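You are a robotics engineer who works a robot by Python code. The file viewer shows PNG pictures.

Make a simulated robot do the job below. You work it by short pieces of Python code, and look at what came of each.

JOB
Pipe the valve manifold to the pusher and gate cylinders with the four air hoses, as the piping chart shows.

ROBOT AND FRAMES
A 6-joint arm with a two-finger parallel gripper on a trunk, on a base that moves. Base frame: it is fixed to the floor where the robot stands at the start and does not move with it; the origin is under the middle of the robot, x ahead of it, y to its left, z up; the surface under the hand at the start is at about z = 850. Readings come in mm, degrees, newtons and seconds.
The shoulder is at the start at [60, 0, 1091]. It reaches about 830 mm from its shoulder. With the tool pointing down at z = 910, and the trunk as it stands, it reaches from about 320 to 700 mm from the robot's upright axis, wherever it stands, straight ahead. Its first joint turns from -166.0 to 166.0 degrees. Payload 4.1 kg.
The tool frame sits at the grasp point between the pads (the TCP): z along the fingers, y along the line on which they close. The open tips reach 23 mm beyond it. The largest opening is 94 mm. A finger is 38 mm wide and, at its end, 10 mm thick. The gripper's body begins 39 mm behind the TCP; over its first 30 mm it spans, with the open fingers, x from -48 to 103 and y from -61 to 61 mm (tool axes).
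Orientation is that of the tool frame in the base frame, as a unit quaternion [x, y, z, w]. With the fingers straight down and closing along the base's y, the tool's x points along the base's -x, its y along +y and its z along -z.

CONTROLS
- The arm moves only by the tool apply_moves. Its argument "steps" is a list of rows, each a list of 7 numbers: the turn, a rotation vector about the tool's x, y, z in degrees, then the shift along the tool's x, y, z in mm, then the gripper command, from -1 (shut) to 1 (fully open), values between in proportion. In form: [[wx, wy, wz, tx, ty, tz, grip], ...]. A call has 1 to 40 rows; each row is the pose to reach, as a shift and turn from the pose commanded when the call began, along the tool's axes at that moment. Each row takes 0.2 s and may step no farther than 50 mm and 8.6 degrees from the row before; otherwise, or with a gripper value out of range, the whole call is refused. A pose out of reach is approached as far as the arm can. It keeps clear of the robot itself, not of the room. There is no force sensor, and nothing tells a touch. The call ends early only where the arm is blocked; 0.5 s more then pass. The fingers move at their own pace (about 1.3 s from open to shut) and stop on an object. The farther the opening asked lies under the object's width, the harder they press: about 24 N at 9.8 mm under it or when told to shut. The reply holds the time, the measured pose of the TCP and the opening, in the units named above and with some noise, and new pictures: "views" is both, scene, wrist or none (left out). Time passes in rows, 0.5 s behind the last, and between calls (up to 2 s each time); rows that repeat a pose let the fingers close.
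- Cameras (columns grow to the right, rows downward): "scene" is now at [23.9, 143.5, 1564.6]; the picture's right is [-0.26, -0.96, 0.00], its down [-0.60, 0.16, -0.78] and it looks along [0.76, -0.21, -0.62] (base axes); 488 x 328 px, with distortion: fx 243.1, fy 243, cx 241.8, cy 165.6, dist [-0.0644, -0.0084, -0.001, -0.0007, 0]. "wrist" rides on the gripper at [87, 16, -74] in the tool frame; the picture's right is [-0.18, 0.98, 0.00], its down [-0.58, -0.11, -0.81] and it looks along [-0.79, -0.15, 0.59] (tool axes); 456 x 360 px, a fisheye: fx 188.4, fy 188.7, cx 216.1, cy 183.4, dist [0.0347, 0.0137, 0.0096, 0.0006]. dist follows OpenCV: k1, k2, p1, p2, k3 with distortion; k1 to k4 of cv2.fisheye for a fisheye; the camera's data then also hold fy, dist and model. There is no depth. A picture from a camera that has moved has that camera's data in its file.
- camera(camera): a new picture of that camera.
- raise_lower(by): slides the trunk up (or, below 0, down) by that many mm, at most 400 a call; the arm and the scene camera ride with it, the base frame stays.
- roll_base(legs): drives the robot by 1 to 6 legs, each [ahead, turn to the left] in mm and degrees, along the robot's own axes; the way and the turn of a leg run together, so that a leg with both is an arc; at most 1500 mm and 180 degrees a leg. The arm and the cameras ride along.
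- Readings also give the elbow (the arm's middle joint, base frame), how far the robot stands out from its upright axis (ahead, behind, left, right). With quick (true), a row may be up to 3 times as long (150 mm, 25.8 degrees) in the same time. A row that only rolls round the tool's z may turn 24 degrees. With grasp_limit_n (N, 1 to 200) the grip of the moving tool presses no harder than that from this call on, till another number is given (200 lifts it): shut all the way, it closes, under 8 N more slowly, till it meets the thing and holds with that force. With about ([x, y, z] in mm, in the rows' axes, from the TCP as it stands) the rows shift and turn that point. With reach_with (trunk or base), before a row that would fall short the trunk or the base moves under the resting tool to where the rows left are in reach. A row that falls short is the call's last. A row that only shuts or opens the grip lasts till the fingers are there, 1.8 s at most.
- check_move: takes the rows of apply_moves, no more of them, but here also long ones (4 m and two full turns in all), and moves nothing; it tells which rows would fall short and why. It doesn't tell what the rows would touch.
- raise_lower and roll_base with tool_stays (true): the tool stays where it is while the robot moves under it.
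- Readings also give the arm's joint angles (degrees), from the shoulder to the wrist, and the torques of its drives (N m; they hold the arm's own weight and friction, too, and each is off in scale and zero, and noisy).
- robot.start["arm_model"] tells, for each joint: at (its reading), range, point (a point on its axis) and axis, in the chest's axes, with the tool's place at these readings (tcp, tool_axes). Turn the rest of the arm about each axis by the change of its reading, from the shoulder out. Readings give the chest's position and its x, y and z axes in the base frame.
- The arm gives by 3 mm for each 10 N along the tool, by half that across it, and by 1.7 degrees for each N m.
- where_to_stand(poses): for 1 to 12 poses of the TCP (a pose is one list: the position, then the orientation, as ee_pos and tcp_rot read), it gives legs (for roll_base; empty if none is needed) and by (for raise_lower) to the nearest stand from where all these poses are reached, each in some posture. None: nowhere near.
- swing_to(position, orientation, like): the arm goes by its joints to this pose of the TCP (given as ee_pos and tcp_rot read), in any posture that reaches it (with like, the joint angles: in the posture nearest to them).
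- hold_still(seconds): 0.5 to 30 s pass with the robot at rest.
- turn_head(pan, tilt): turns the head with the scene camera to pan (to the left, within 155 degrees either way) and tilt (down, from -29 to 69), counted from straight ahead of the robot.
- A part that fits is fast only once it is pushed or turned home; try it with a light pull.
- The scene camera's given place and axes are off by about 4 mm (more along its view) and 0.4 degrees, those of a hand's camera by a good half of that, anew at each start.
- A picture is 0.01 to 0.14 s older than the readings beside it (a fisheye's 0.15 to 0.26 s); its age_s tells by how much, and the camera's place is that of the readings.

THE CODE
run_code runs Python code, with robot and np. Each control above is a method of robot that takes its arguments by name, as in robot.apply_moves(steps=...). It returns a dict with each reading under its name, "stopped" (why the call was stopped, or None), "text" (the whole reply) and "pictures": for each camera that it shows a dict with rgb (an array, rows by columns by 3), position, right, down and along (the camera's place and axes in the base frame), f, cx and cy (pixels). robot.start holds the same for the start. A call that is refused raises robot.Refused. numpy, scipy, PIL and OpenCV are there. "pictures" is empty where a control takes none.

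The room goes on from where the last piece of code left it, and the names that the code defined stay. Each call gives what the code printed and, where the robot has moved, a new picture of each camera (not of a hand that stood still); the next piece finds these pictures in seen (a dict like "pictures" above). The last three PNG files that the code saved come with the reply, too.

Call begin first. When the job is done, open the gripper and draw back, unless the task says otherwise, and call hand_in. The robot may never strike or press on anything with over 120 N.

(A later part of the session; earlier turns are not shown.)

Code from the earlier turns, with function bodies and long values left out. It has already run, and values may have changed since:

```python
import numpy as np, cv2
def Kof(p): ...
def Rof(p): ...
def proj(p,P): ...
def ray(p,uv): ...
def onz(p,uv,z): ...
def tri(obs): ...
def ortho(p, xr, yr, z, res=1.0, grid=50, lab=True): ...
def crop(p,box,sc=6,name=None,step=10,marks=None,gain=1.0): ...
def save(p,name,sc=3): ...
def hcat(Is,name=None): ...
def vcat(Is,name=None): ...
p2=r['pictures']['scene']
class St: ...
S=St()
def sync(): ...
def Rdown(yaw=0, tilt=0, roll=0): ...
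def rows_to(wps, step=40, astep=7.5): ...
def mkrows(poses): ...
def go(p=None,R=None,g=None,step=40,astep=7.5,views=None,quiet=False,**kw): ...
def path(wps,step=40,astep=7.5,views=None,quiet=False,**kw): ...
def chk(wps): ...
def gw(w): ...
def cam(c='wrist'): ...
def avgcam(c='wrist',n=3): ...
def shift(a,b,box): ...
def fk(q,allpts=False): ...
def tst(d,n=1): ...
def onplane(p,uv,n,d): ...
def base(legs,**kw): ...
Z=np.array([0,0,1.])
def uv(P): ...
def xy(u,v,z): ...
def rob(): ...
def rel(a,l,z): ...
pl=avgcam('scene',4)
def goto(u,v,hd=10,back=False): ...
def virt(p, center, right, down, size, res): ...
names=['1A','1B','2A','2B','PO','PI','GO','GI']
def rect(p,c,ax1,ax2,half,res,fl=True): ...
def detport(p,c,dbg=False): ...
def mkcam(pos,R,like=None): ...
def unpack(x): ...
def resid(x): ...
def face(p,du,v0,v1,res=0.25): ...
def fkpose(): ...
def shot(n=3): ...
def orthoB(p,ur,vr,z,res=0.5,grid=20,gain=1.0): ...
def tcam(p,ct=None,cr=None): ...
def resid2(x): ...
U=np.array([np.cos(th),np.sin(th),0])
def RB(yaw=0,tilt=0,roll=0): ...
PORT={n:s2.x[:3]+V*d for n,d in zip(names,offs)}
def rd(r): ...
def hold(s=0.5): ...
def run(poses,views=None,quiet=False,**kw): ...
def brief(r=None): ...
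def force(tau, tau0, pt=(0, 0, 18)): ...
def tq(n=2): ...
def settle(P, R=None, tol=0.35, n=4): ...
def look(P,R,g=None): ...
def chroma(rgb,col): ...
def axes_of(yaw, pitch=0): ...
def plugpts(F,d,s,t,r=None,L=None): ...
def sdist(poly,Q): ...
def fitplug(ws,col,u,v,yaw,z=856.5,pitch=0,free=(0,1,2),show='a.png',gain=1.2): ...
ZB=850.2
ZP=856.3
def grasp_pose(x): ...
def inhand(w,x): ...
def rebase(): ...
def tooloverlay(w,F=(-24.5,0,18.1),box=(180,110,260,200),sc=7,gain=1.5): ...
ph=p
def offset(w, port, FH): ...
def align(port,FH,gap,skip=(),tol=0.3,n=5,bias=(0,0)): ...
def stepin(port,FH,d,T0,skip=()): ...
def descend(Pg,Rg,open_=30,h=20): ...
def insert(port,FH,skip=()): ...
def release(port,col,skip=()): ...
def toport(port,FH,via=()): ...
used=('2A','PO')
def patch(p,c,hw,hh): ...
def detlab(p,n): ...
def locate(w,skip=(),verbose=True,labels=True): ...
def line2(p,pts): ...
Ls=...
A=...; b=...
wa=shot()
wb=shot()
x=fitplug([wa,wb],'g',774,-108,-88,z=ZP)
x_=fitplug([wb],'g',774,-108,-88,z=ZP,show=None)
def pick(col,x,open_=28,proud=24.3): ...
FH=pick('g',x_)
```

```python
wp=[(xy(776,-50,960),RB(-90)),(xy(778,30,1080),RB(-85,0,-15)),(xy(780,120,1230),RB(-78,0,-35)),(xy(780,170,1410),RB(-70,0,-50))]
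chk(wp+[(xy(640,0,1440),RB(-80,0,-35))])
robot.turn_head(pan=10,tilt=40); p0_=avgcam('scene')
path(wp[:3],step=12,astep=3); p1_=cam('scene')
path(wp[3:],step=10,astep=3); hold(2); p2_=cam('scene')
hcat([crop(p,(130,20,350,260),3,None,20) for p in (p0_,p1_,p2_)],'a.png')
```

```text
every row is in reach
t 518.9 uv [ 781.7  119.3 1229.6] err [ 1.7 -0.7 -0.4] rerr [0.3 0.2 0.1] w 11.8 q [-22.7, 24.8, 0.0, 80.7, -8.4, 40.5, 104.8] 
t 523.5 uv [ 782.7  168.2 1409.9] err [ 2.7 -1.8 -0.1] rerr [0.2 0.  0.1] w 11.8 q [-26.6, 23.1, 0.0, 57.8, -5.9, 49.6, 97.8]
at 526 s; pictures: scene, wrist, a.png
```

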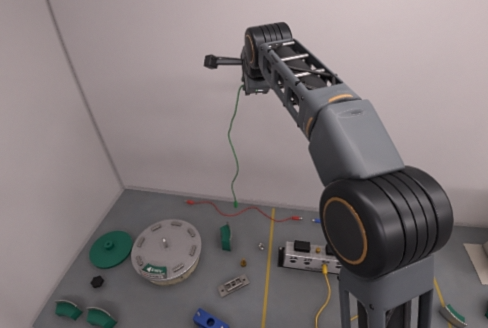

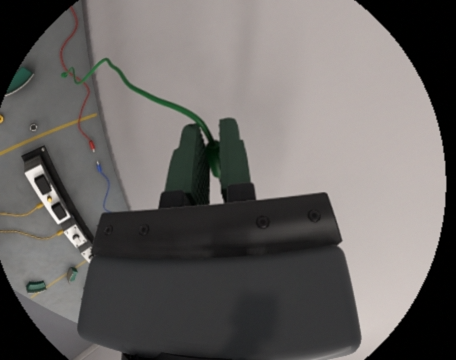

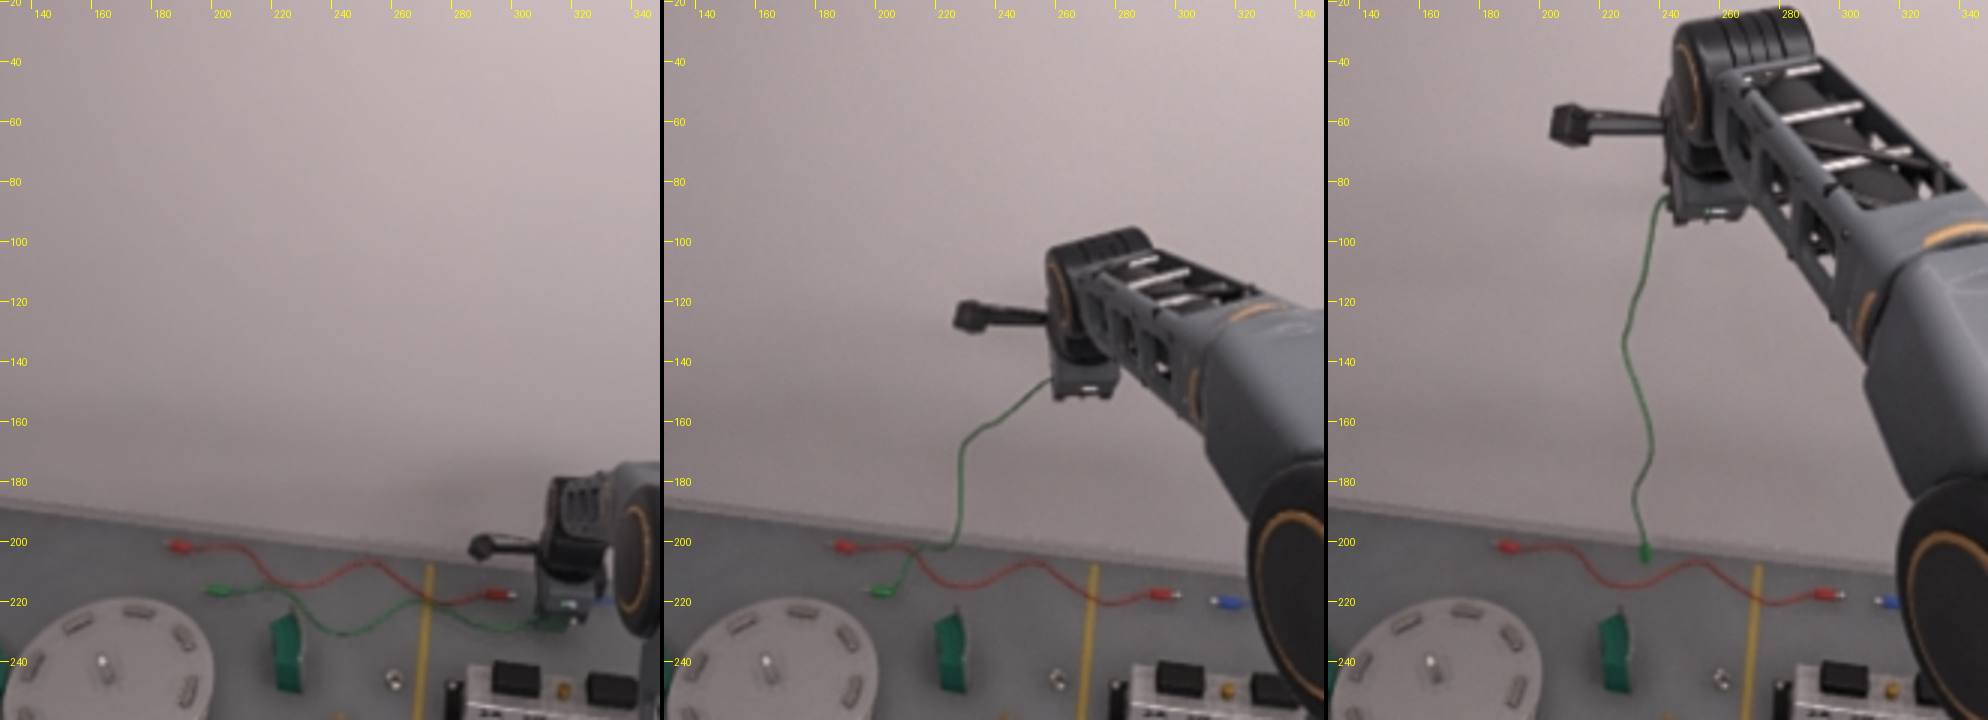

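```python
print(uv(onplane(p2_,[(235,207)],U,795)).round())
wp=[(xy(770,60,1490),RB(-78,0,-58))]; chk(wp); path(wp,step=10,astep=3); hold(1)
r=base([[-170,0]]); o,h=rob(); print(uv(o),h); hold(); rebase()
wp=[(xy(480,20,1490),RB(-60,0,-35)),(xy(450,-100,1410),RB(-10,0,0)),(xy(430,-300,1410),RB(60,0,0))]; chk(wp)
robot.turn_head(pan=-10,tilt=42); p=cam('scene'); save(p,'a.png',3)
```

```text
[[795. 218. 906.]]
every row is in reach
t 529.2 uv [ 774.1   58.2 1489.3] err [ 4.1 -1.8 -0.7] rerr [0.3 0.3 0.3] w 11.8 q [-16.5, 13.5, 0.0, 60.7, -3.9, 48.2, 94.9] 
time_s: 532.5
ee_pos: [587.4, 168.8, 1487.9]
tcp_rot: [0.488, 0.728, 0.403, 0.265]
grip_width: 11.8
joint angles: [-16.5, 13.5, 0.0, 60.7, -3.9, 48.2, 94.9]
joint torques: [0.54, -15.46, -0.71, -9.19, 0.1, -0.91, -0.11]
elbow: [169.4, -30.7, 1456.1]
trunk travel left (down, up): [-592.0, -2.0]
robot x, y, heading: [12.2, -85.0, 9.7]
stands out: [644.0, 258.0, 291.0, 268.0]
chest position: [10.9, -86.1, 1162.3]
chest axes: [[0.9857, 0.1686, -0.0011], [-0.1686, 0.9857, -0.0001], [0.001, 0.0003, 1.0]]
head pan, tilt: [9.9, 39.9]
[ -2.74544051 -85.82716677   0.        ] 9.7
every row is in reach
at 537 s; pictures: scene, wrist, a.png
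```

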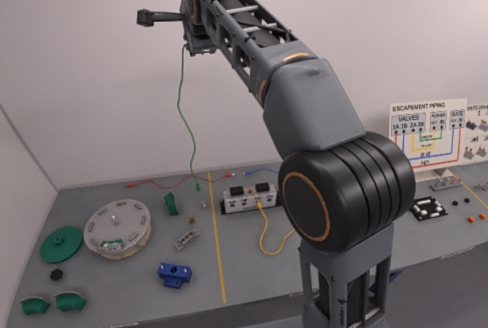

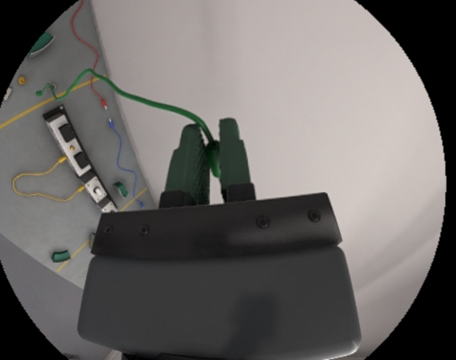

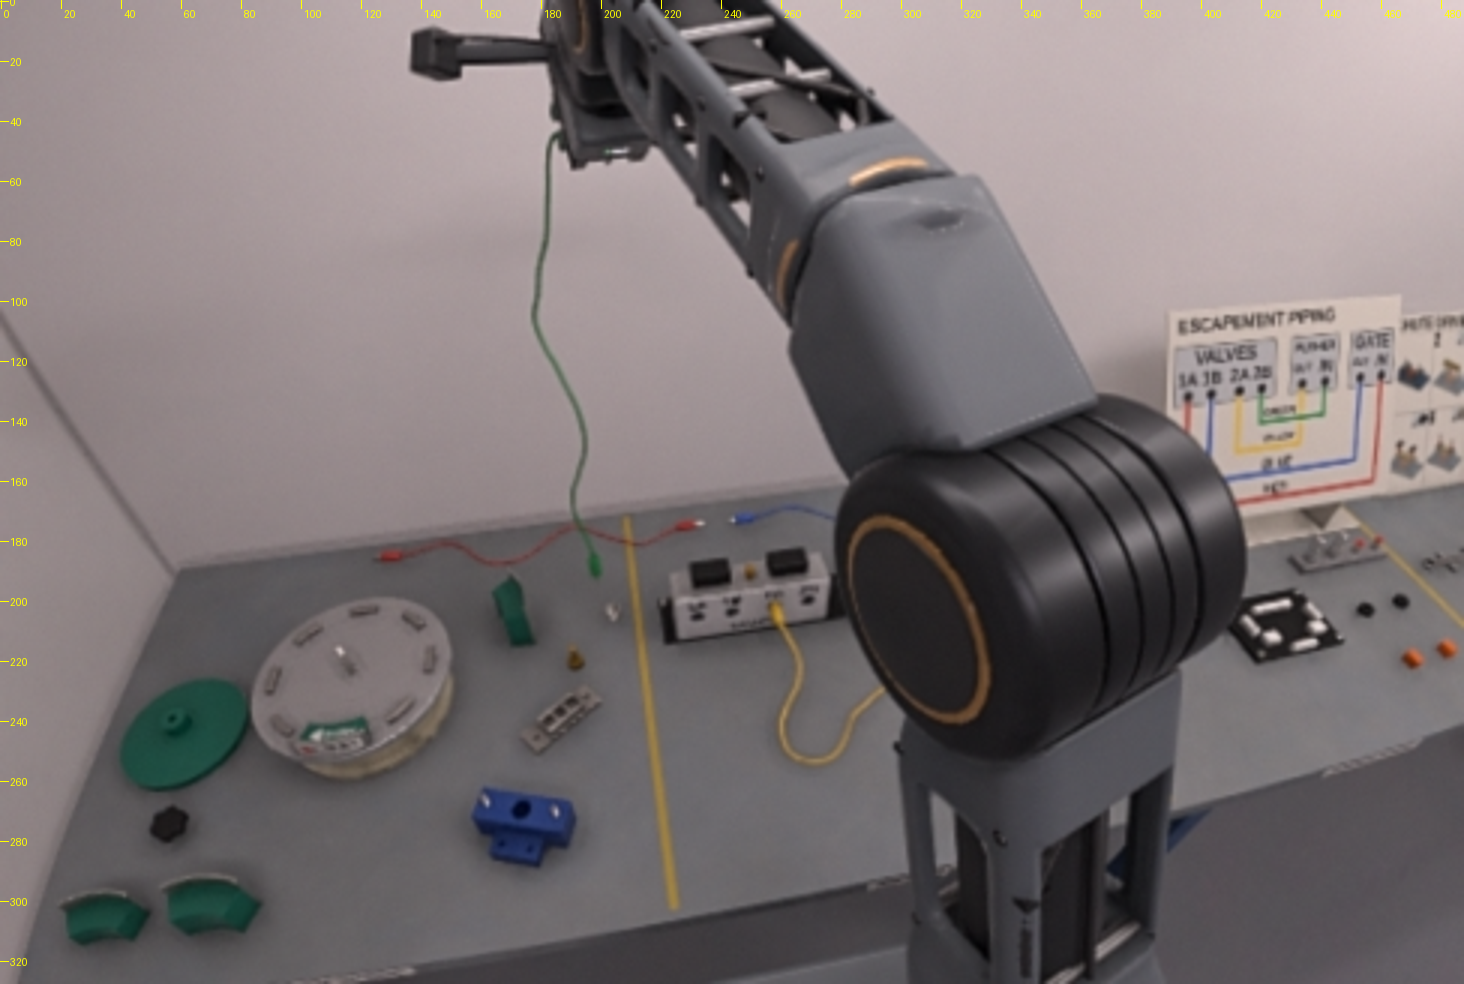

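```python
wp=[(xy(480,40,1470),RB(-75,0,-35)),(xy(420,20,1410),RB(-80,0,-10))]; chk(wp+[(xy(420,-60,1320),RB(-90)),(xy(420,-370,1100),RB(-90))])
path(wp,step=10,astep=3,quiet=True); hold(3); p0_=cam('scene')
path([(xy(420,-20,1365),RB(-85,0,-5)),(xy(420,-90,1320),RB(-90)),(xy(420,-250,1210),RB(-90)),(xy(430,-370,1080),RB(-90))],step=12,astep=3); p1_=cam('scene')
hcat([crop(p,(150,100,400,328),4,None,20) for p in (p0_,p1_)],'a.png')
```

```text
every row is in reach
t 556.6 uv [ 427.4 -370.1 1083.9] err [-2.6 -0.1  3.9] rerr [-0.  -0.3  0. ] w 11.8 q [36.8, 26.3, 0.0, 98.9, -0.3, 54.6, 53.1]
at 557 s; pictures: scene, wrist
```

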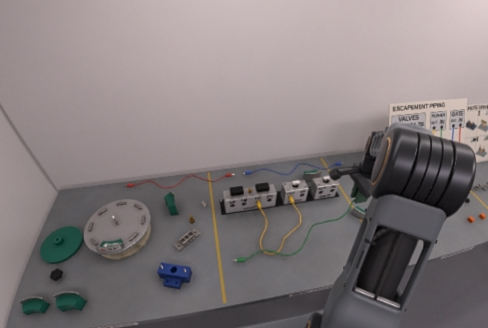

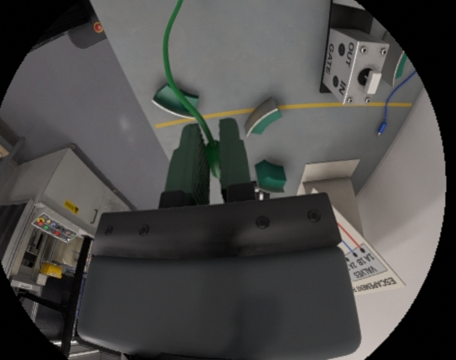

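```python
toport('PI',FH,[(xy(470,-340,1000),RB(-45)),(xy(510,-300,950),RB(-5))])
w=locate(shot(),used+('PI',)); print(offset(w,'PI',FH)); crop(w,(60,60,400,215),5,'b.png',20,proj(w,[PORT[n] for n in names]),1.4); tooloverlay(w,FH,gain=2.2).save('c.png')
```

```text
marks ['1B', '2B', 'GO', 'GI', 'L2A', 'L2B', 'LGA', 'LTE'] corr [-0.01  0.36  0.04] sd [0.06 0.08 0.07] chi 0.37
(array([-22.63708988,  -0.48571008,   4.70724908]), array([-0.19281828, -0.07614689]))
at 569 s; pictures: scene, wrist, b.png, c.png
```

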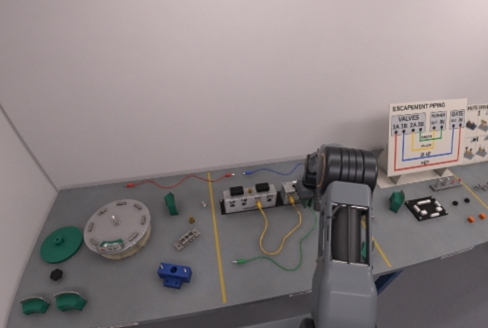

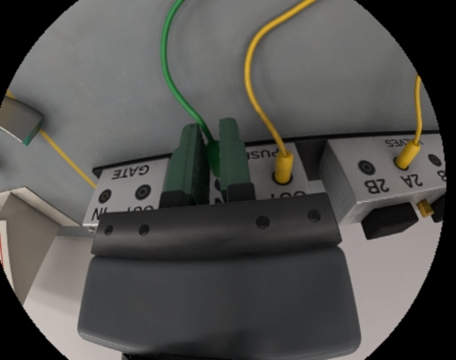

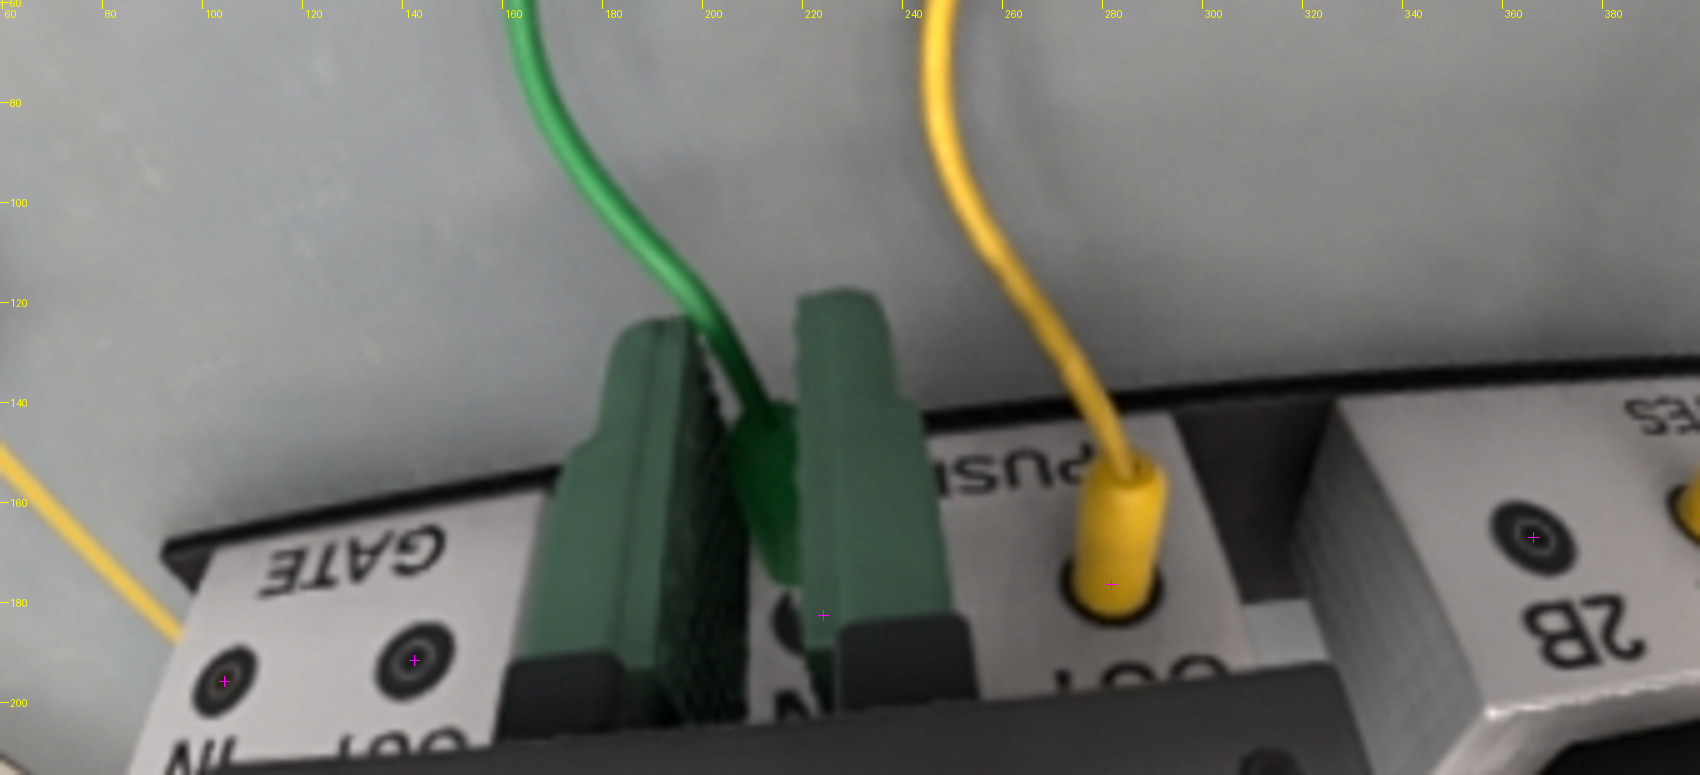

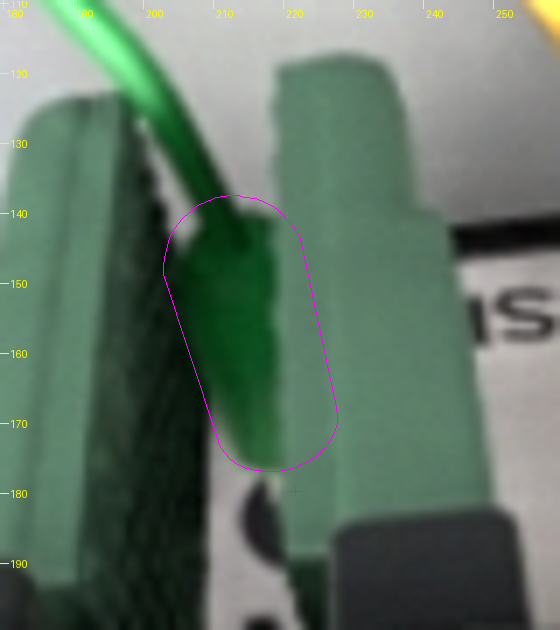

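```python
BIAS=(-0.35,0.4)
res_=insert('PI',FH,used)
if res_ is True: release('PI','g',used)
```

```text
off [-22.64  -0.48   4.71] ang [-0.19 -0.08]
  off [-16.09  -1.14   0.62] ang [-0.18 -0.08]
  off [-15.06  -1.31   0.53] ang [-0.18 -0.17]
  off [-17.01   0.06   0.12] ang [-0.19 -0.17]
  off [-15.44  -0.3    0.06] ang [-0.19 -0.1 ] F [0.  0.  0.1] w 11.8
  off [-14.3   -0.46   0.88] ang [-0.2  -0.09] F [-0.  -0.1  0.1] w 11.8
  off [-14.3   -0.51  -0.31] ang [-0.19 -0.1 ] F [-0.2  0.2 -0.2] w 11.8
  off [-13.07   0.24   0.65] ang [-0.17 -0.18] F [-0.1 -0.  -0.1] w 11.8
  off [-12.1   -0.33   0.22] ang [-0.24 -0.29] F [-0.7 -0.6 -2. ] w 11.8
  off [-10.67  -0.37   0.26] ang [-0.14 -0.45] F [-2.3  0.4 -2.8] w 11.8
  off [-9.97 -0.39  0.24] ang [-0.14 -0.38] F [-3.4  0.7 -2.7] w 11.8
  off [-9.43 -0.46  0.27] ang [-0.12 -0.54] F [-4.1  0.6 -2.8] w 11.8
  off [-7.2  -0.39  0.21] ang [-0.14 -0.37] F [-4.   0.8 -0.9] w 11.8
  off [-6.42 -0.32  0.22] ang [-0.29 -0.47] F [-6.4 -0.5 -1.2] w 11.8
  off [-5.6  -0.37  0.24] ang [-0.28 -0.58] F [-8.6 -0.7 -1.4] w 11.8
  off [-5.61 -0.38  0.24] ang [-0.27 -0.65] F [-9.2 -0.7 -1.3] w 11.8
  off [-2.89 -0.36  0.15] ang [-0.27 -0.46] F [-8.3 -0.7  1. ] w 11.8
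  off [-1.67 -0.42  0.19] ang [-0.27 -0.57] F [-8.1 -0.9 -1.2] w 11.8
  off [-0.92 -0.36  0.2 ] ang [-0.28 -0.58] F [-8.9 -0.7 -0.7] w 11.8
  off [-0.89 -0.52  0.17] ang [-0.05 -0.71] F [-12.2   1.4   1.3] w 11.8
  off [-0.89 -0.42  0.19] ang [-0.16 -0.81] F [-14.8   0.6   1.3] w 11.8
end of push [-0.89 -0.42  0.19] [-14.8   0.6   1.3]
  off [-0.87 -0.46  0.17] ang [-0.17 -0.71] F [-13.2  -0.3   1.6] w 11.8
  off [-0.87 -0.4   0.16] ang [-0.25 -0.48] F [-8.1 -1.2 -1.2] w 11.8
  off [-0.85 -0.42  0.11] ang [-0.25 -0.28] F [-4.1 -1.5 -1.3] w 11.8
  off [-0.86 -0.37  0.1 ] ang [-0.25  0.01] F [ 1.7 -1.1 -1.5] w 11.8
  off [-0.87 -0.38  0.07] ang [-0.23  0.21] F [ 2.2 -0.3  1.4] w 11.8
  off [-0.87 -0.42  0.05] ang [-0.2   0.31] F [ 4.3 -0.7  1.1] w 11.8
pull 4.3 moved 0.02
  off [-0.88 -0.41  0.06] ang [-0.19  0.13] F [0.4 0.  2.5] w 11.8
SEATED
plug u,v,yaw,z,pitch,r,L [ 605.68 -280.77   -1.3   899.47    0.      6.6    29.2 ] rms 0.182
plug front minus port [ 0.97 -0.27]
at 625 s; pictures: scene, wrist, b.png
```

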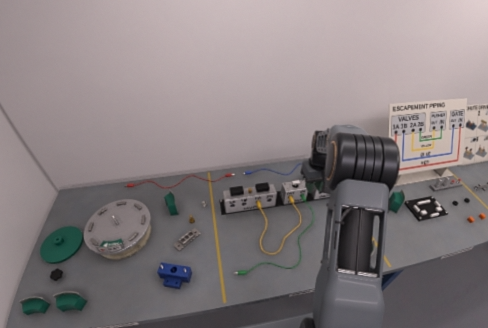

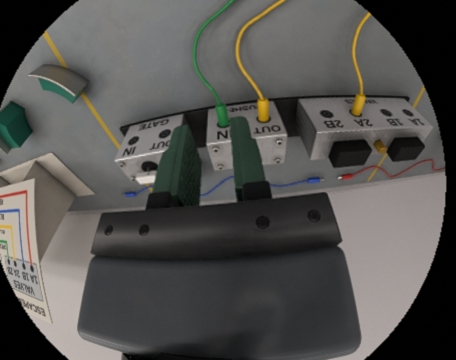

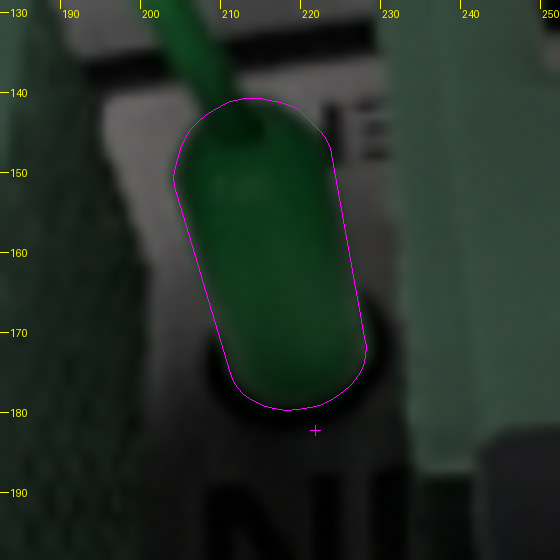

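```python
used=('2A','PO','PI')
P=uv(onz(seen['scene'],[(237,273.5),(246,272.3)],856)); print(P.round())
go(xy(470,-150,1040),RB(40),gw(40),quiet=True)
wa=look(xy(P[0,0]+5,P[0,1]+10,980),RB(90)); orthoB(wa,(P[0,0]-70,P[0,0]+70),(P[0,1]-90,P[0,1]+60),855,0.14,10).save('a.png')
```

```text
[[358.  18. 856.]
 [357. -11. 856.]]
at 629 s; pictures: scene, wrist, a.png
```

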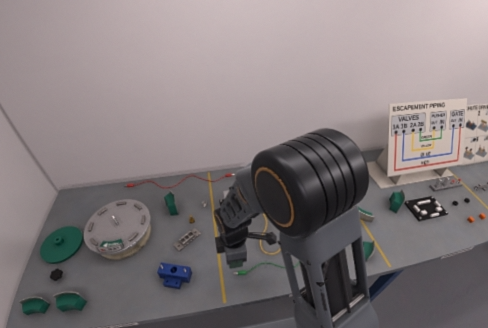

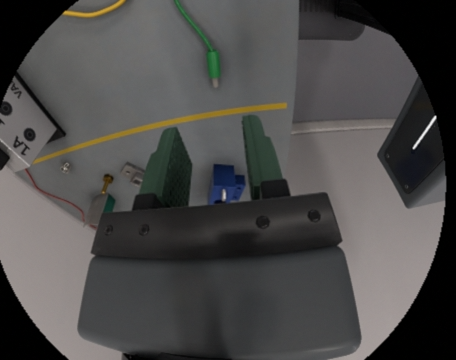

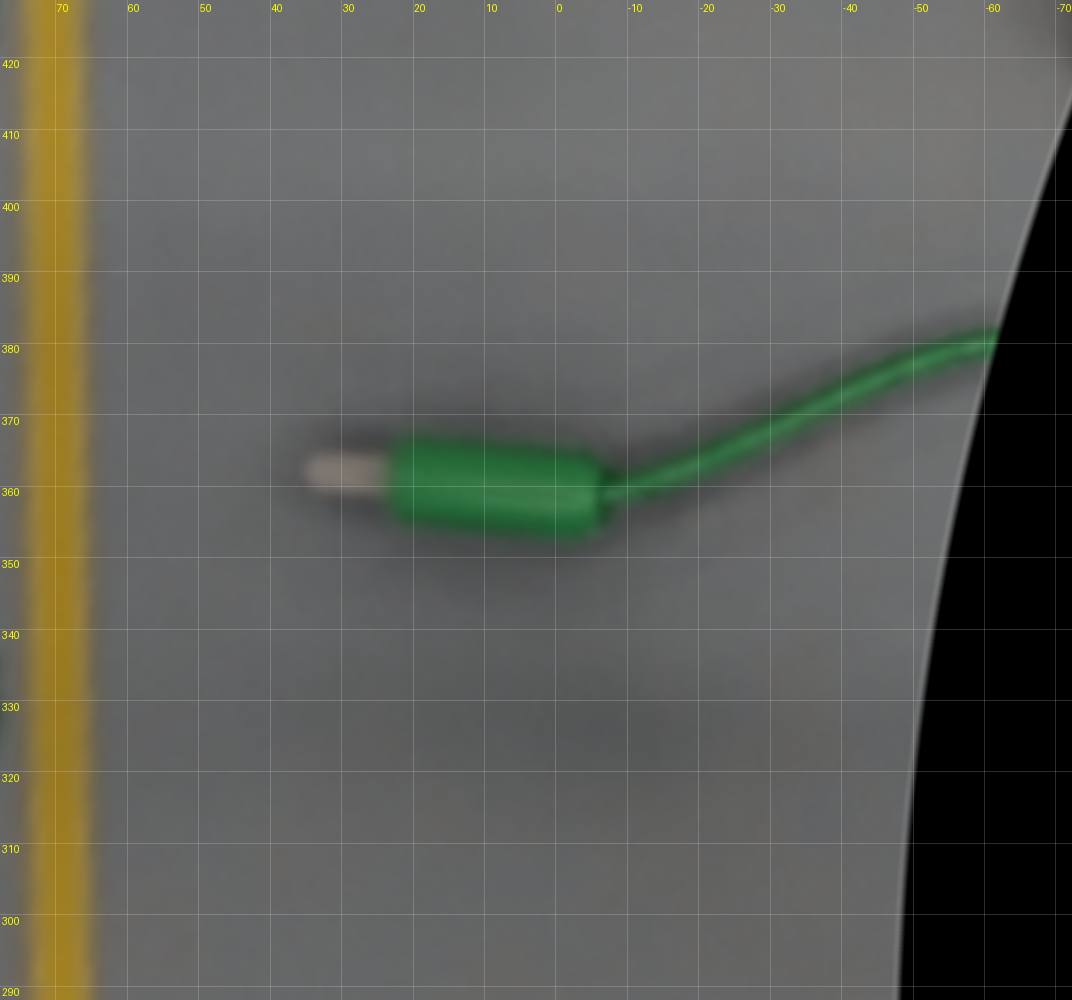

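```python
go(xy(360,0,920),RB(85),step=12,quiet=True); hold(); wb=shot()
x=fitplug([wb],'g',361,21,85,z=ZP,show=None)
FH=pick('g',x); print(FH)
toport('2B',FH,[(xy(380,-20,960),RB(70)),(xy(450,-100,975),RB(25)),(xy(510,-140,945),RB(0))])
w=locate(shot(),used+('2B',)); print(offset(w,'2B',FH)); crop(w,(60,60,400,215),5,'b.png',20,proj(w,[PORT[n] for n in names]),1.4); tooloverlay(w,FH,gain=2.2).save('c.png')
```

```text
plug u,v,yaw,z,pitch,r,L [361.28  20.74  84.51 856.3    0.     6.6   29.2 ] rms 0.095
plug u,v,yaw,z,pitch,r,L [361.11  20.19  84.47 856.3    0.     6.6   29.2 ] rms 0.143
bench at 850.12 [-0.1 -0.6  2.4]
plug u,v,yaw,z,pitch,r,L [361.95  20.51  84.49 856.22   0.     6.6   29.2 ] rms 0.139
in hand [-24.58  -0.78  17.87] [-1.    -0.003 -0.004]
width 11.6 F [ 0.1 -0.3 -0.4]
[-24.57741879   0.1         17.87403396]
  marks ['1A', '1B', 'GO', 'L1A', 'L1B', 'LVAL'] corr [ 0.19  0.78 -0.47] sd [0.06 0.14 0.08] chi 0.34
(array([-21.00168073,  -0.71983158,  -0.49059692]), array([-0.10689105,  0.09485179]))
at 659 s; pictures: scene, wrist, a.png, b.png, c.png
```

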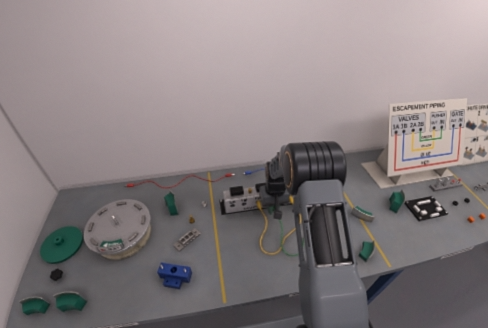

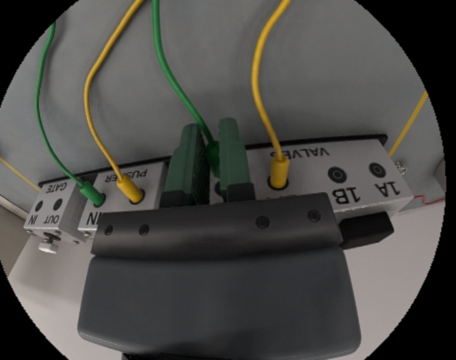

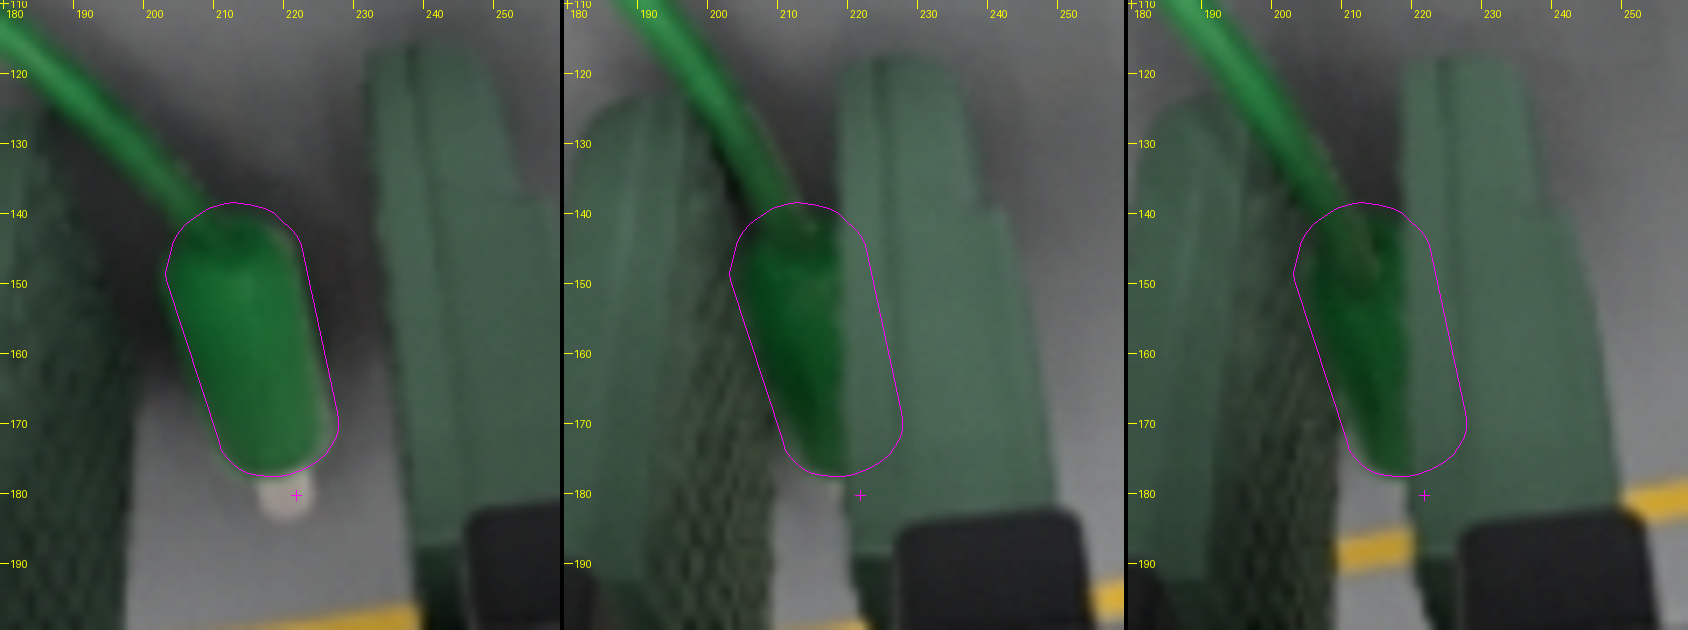

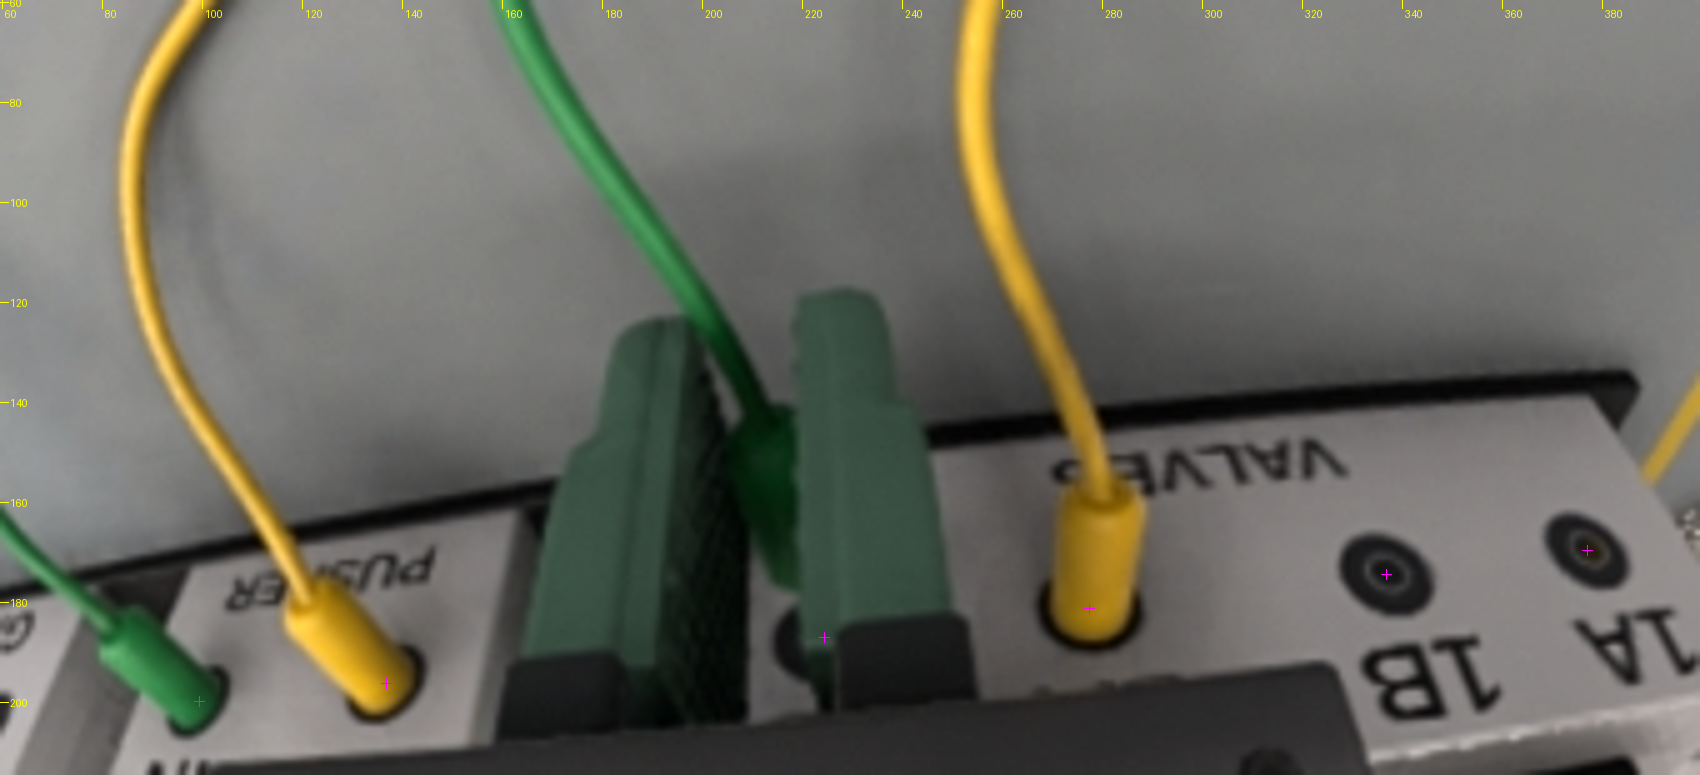

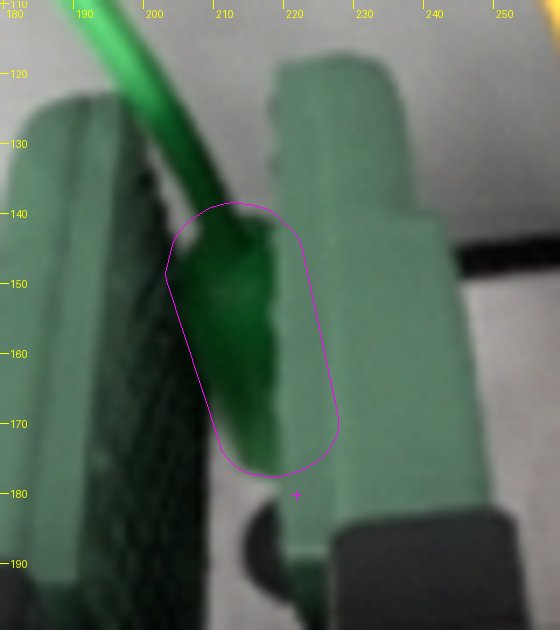

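```python
res_=insert('2B',FH,used)
if res_ is True: release('2B','g',used)
```

```text
off [-21.    -0.72  -0.49] ang [-0.11  0.09]
  off [-16.08   0.64  -0.92] ang [-0.1   0.18]
  off [-15.26  -0.47   0.94] ang [-0.12  0.18]
  off [-17.44   0.02   0.76] ang [-0.11  0.1 ]
  off [-16.07  -1.57   0.08] ang [-0.12  0.09] F [ 0.3  0.  -0.3] w 11.6
  off [-14.86  -0.29   0.17] ang [-0.1   0.09] F [-0.2  0.1  0.1] w 11.6
  off [-13.3   -0.46   0.5 ] ang [-0.11  0.1 ] F [ 0.1  0.  -0.6] w 11.6
  off [-12.26  -0.61   0.34] ang [-0.11  0.09] F [-0.1  0.  -0.1] w 11.6
  off [-11.39  -0.37  -0.08] ang [-0.02 -0.12] F [-0.3  0.8 -3.7] w 11.6
  off [-10.74  -0.41  -0.07] ang [-0.06 -0.2 ] F [-2.1  0.6 -3.4] w 11.6
  off [-10.07  -0.4    0.04] ang [-0.06 -0.4 ] F [-3.1  0.6 -5.2] w 11.6
  off [-7.5  -0.44 -0.02] ang [-0.02 -0.31] F [-2.6  1.2 -3.9] w 11.6
  off [-7.11 -0.4  -0.08] ang [-0.04 -0.39] F [-3.7  1.1 -4.2] w 11.6
  off [-6.27 -0.42 -0.07] ang [-0.02 -0.31] F [-6.2  1.2 -1.5] w 11.6
  off [-5.52 -0.47 -0.03] ang [-0.09 -0.42] F [-8.3  0.1 -1.4] w 11.6
  off [-5.19 -0.44 -0.04] ang [-0.13 -0.51] F [-9.2 -0.5 -1.2] w 11.6
  off [-4.59 -0.41 -0.06] ang [-0.1  -0.51] F [-10.7  -0.3  -1. ] w 11.6
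  off [-1.45 -0.36 -0.02] ang [-0.09 -0.32] F [-8.1  0.3 -1.4] w 11.6
  off [-0.6  -0.38 -0.1 ] ang [-0.03 -0.42] F [-9.1  1.7 -1.6] w 11.6
  off [-0.55 -0.38  0.01] ang [-0.14 -0.61] F [-13.8  -1.4  -1.2] w 11.6
end of push [-0.55 -0.38  0.01] [-13.8  -1.4  -1.2]
  off [-0.61 -0.41 -0.02] ang [-0.11 -0.51] F [-10.6  -0.7   0.6] w 11.6
  off [-0.6  -0.39 -0.13] ang [-0.06 -0.21] F [-6.2  1.   0.5] w 11.6
  off [-0.62 -0.41 -0.13] ang [-0.08 -0.02] F [-0.8  0.5 -1.7] w 11.6
  off [-0.63 -0.39 -0.16] ang [-0.03  0.18] F [ 2.5  1.3 -1.4] w 11.6
  off [-0.67 -0.42 -0.18] ang [-0.01  0.39] F [4.2 1.5 0.4] w 11.6
pull 4.2 moved -0.12
  off [-0.68 -0.44 -0.17] ang [-0.08  0.28] F [-0.1  0.6  2. ] w 11.6
SEATED
plug u,v,yaw,z,pitch,r,L [ 605.25 -145.54   -0.4   899.47    0.      6.6    29.2 ] rms 0.215
plug front minus port [ 0.54 -0.04]
at 694 s; pictures: scene, wrist, b.png
```

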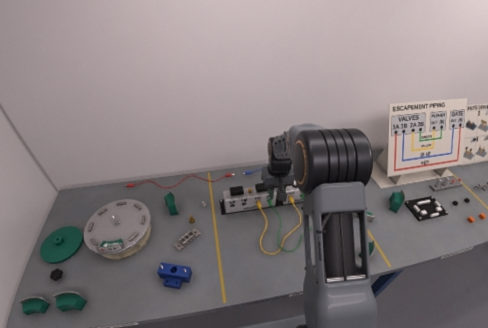

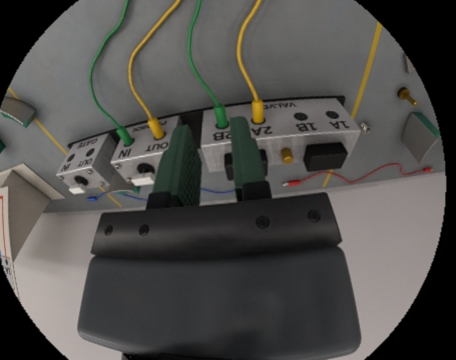

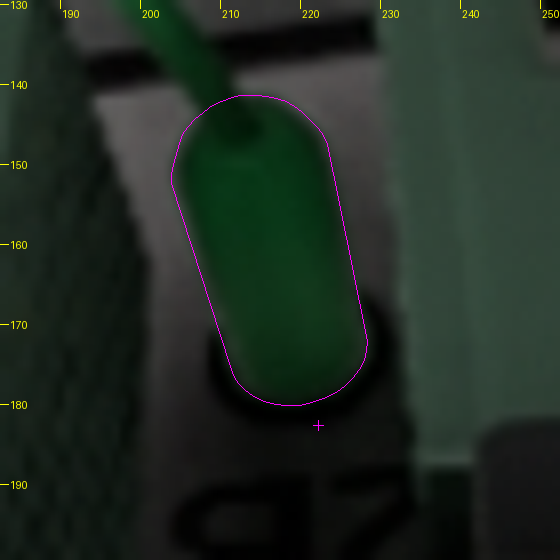

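```python
used=('2A','PO','PI','2B'); BIAS=(-0.38,0.2)
go(xy(450,-120,1120),RB(0),gw(40),quiet=True)
r=rd(robot.roll_base(legs=[[170,0]])); o,h=rob(); print(uv(o),h,r['stopped']); hold(); rebase()
wa=look(xy(720,-330,1100),RB(-10,-5)); orthoB(wa,(600,900),(-680,0),853,0.42,50).save('b.png')
go(xy(780,-140,1040),RB(88),quiet=True); go(xy(815,-115,980),RB(90),step=12,quiet=True); T0=tq(2)
go(xy(818,-112,915),step=8,quiet=True); hold(); wb=shot(); brief(); print(force(tq(1),T0).round(1))
x=fitplug([wb],'b',819,-94,90,z=ZP)
```

```text
[161.66199385 -90.9541079    0.        ] 9.9 None
t 708.2 uv [ 818.4 -112.9  919.1] err [ 0.4 -0.9  4.1] rerr [-0.   0.1  0.4] w 40.8 q [2.2, 65.1, 0.0, 60.2, -0.1, 54.7, -91.9] 
[ 0.2  0.2 -0.3]
plug u,v,yaw,z,pitch,r,L [816.64 -91.24  87.4  856.3    0.     6.6   29.2 ] rms 0.068
at 709 s; pictures: scene, wrist, b.png, a.png
```

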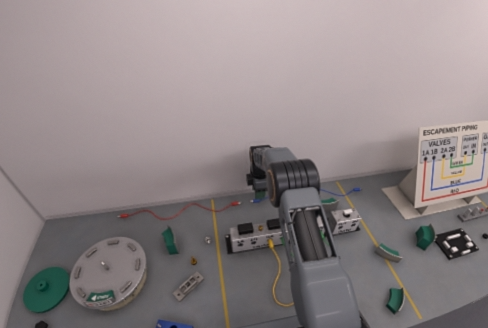

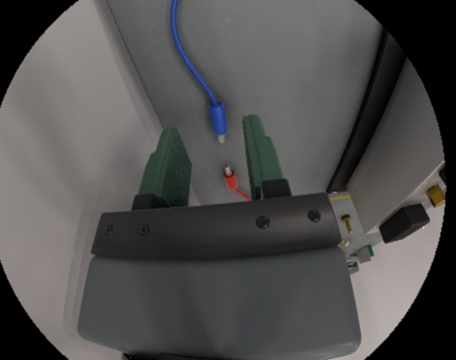

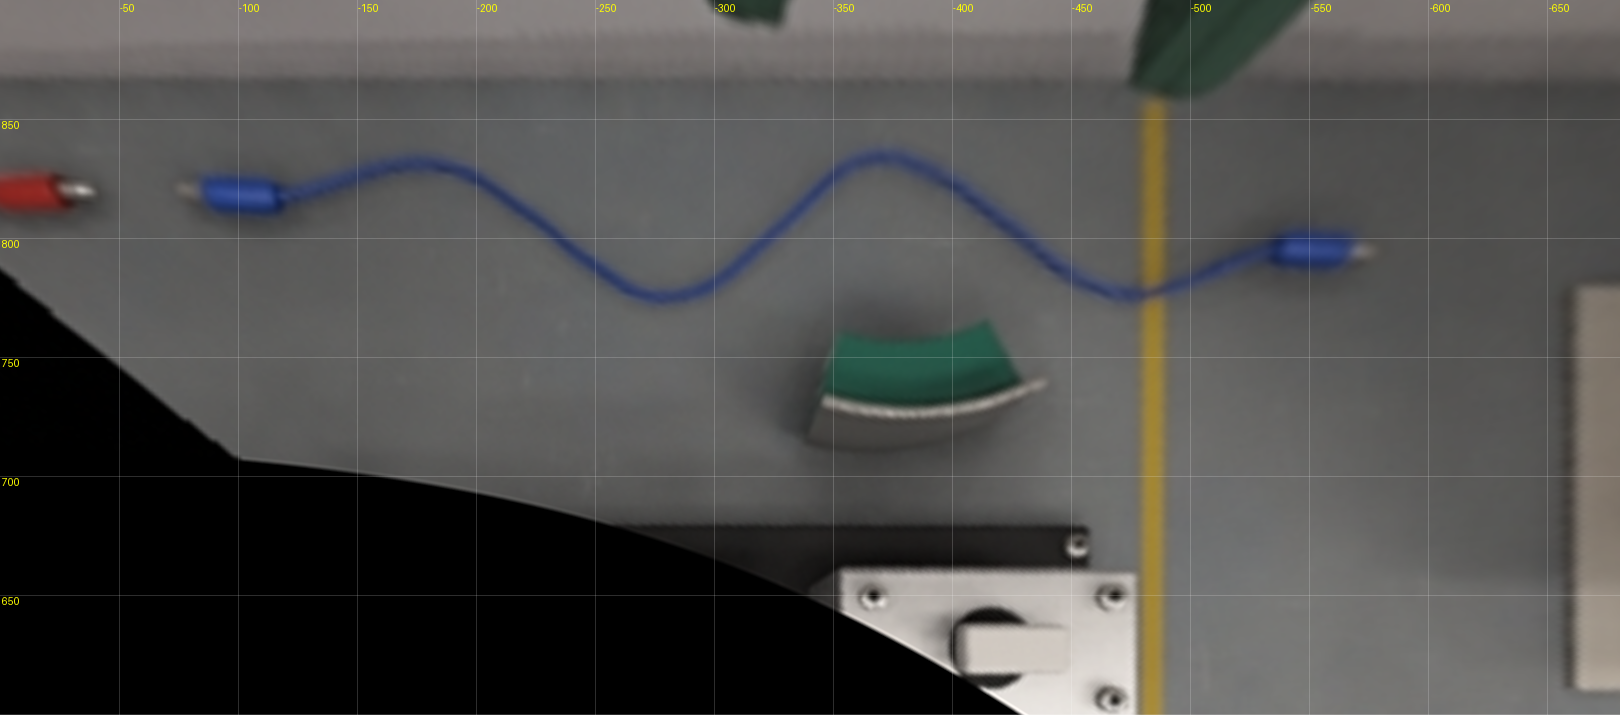

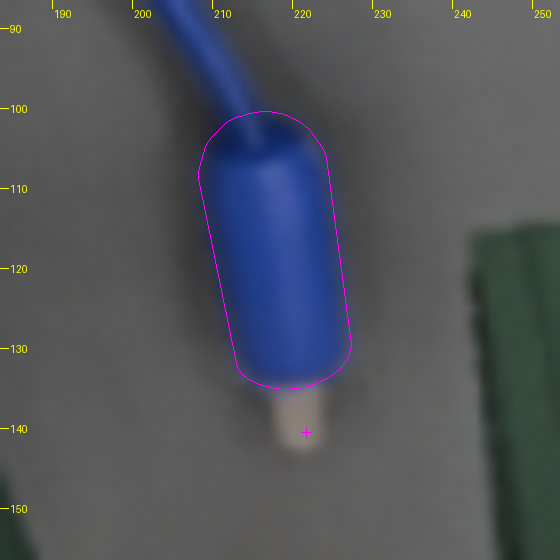

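```python
FH=pick('b',x); print(FH)
wp=[(xy(815,-150,960),RB(90)),(xy(812,-230,1080),RB(84,0,15)),(xy(805,-320,1230),RB(76,0,38)),(xy(800,-360,1410),RB(68,0,55)),(xy(770,-270,1495),RB(74,0,60))]
chk(wp)
```

```text
plug u,v,yaw,z,pitch,r,L [817.07 -91.28  86.83 856.3    0.     6.6   29.2 ] rms 0.107
bench at 849.97 [-0.5  0.1  2.6]
plug u,v,yaw,z,pitch,r,L [816.42 -91.78  86.88 856.07   0.     6.6   29.2 ] rms 0.116
in hand [-24.07   0.58  17.76] [-1.     0.    -0.001]
width 11.7 F [-0.  -0.1  0.5]
[-24.07068549   0.1         17.75859637]
every row is in reach
at 727 s; pictures: scene, wrist, a.png
```

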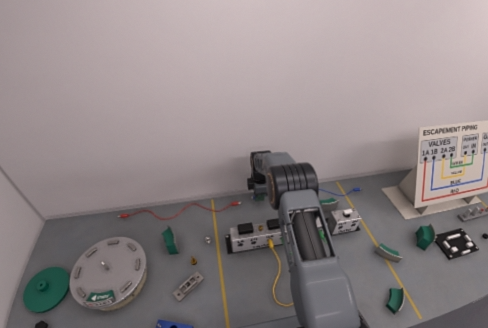

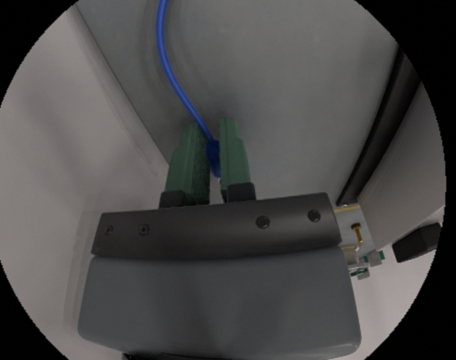

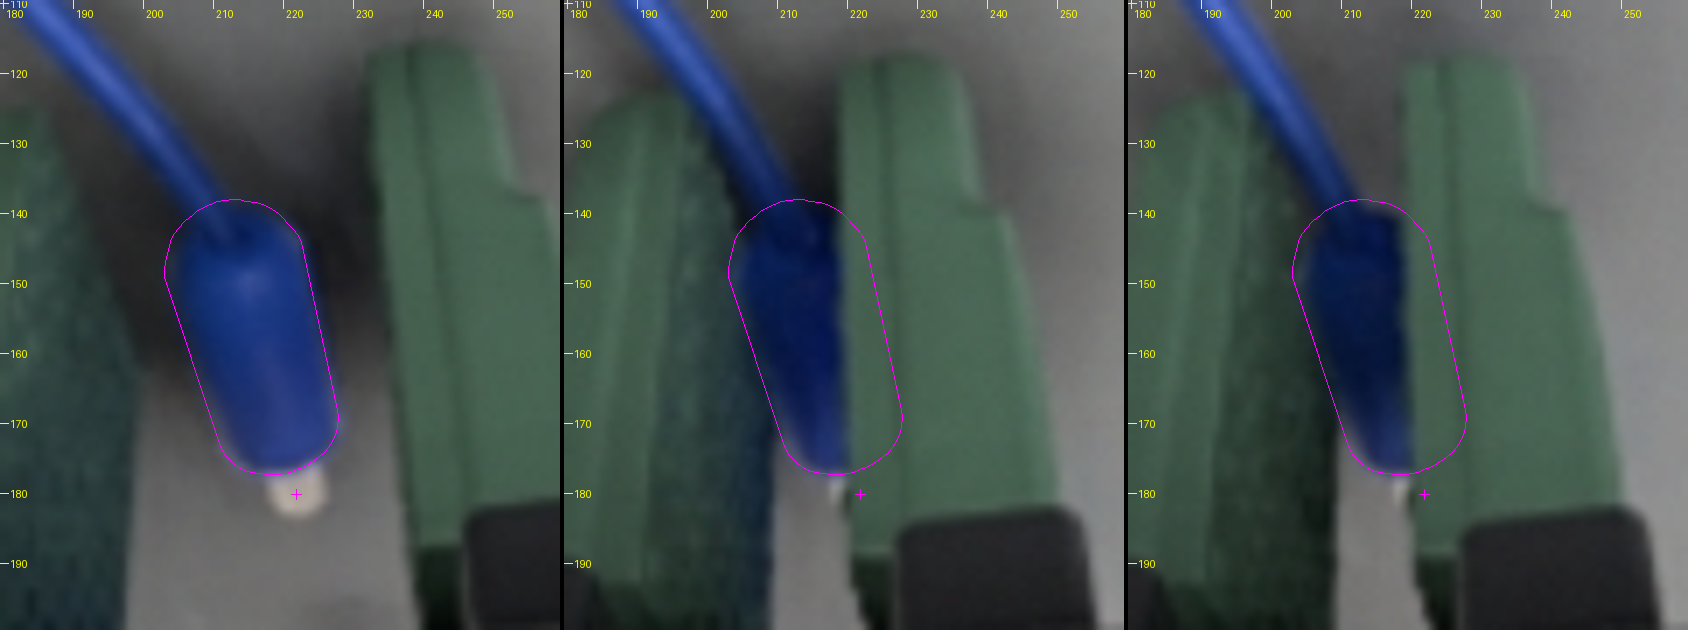

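```python
path(wp[:3],step=12,astep=3); w1=shot(1)
path(wp[3:4],step=10,astep=3); hold(1); w2=shot(1)
path(wp[4:],step=10,astep=3); hold(2); w3=shot(1); p=cam('scene')
vcat([hcat([save(w1,None,2),save(w2,None,2)]),hcat([save(w3,None,2),save(p,None,2)])],'a.png')
```

```text
t 734.9 uv [ 804.4 -322.1 1229.2] err [-0.6 -2.1 -0.8] rerr [-0.2  0.2  0.2] w 11.7 q [23.4, 28.9, 0.0, 75.6, 9.0, 38.4, -104.4] 
t 739.5 uv [ 800.8 -360.  1409.4] err [ 0.8 -0.  -0.6] rerr [-0.4  0.1  0.4] w 11.7 q [26.0, 24.9, 0.0, 57.3, 4.7, 43.4, -95.4] 
t 744.0 uv [ 772.1 -272.  1494.6] err [ 2.1 -2.  -0.4] rerr [-0.4  0.2  0.2] w 11.7 q [19.2, 14.1, 0.0, 59.9, 3.6, 46.5, -94.0]
at 747 s; pictures: scene, wrist, a.png
```

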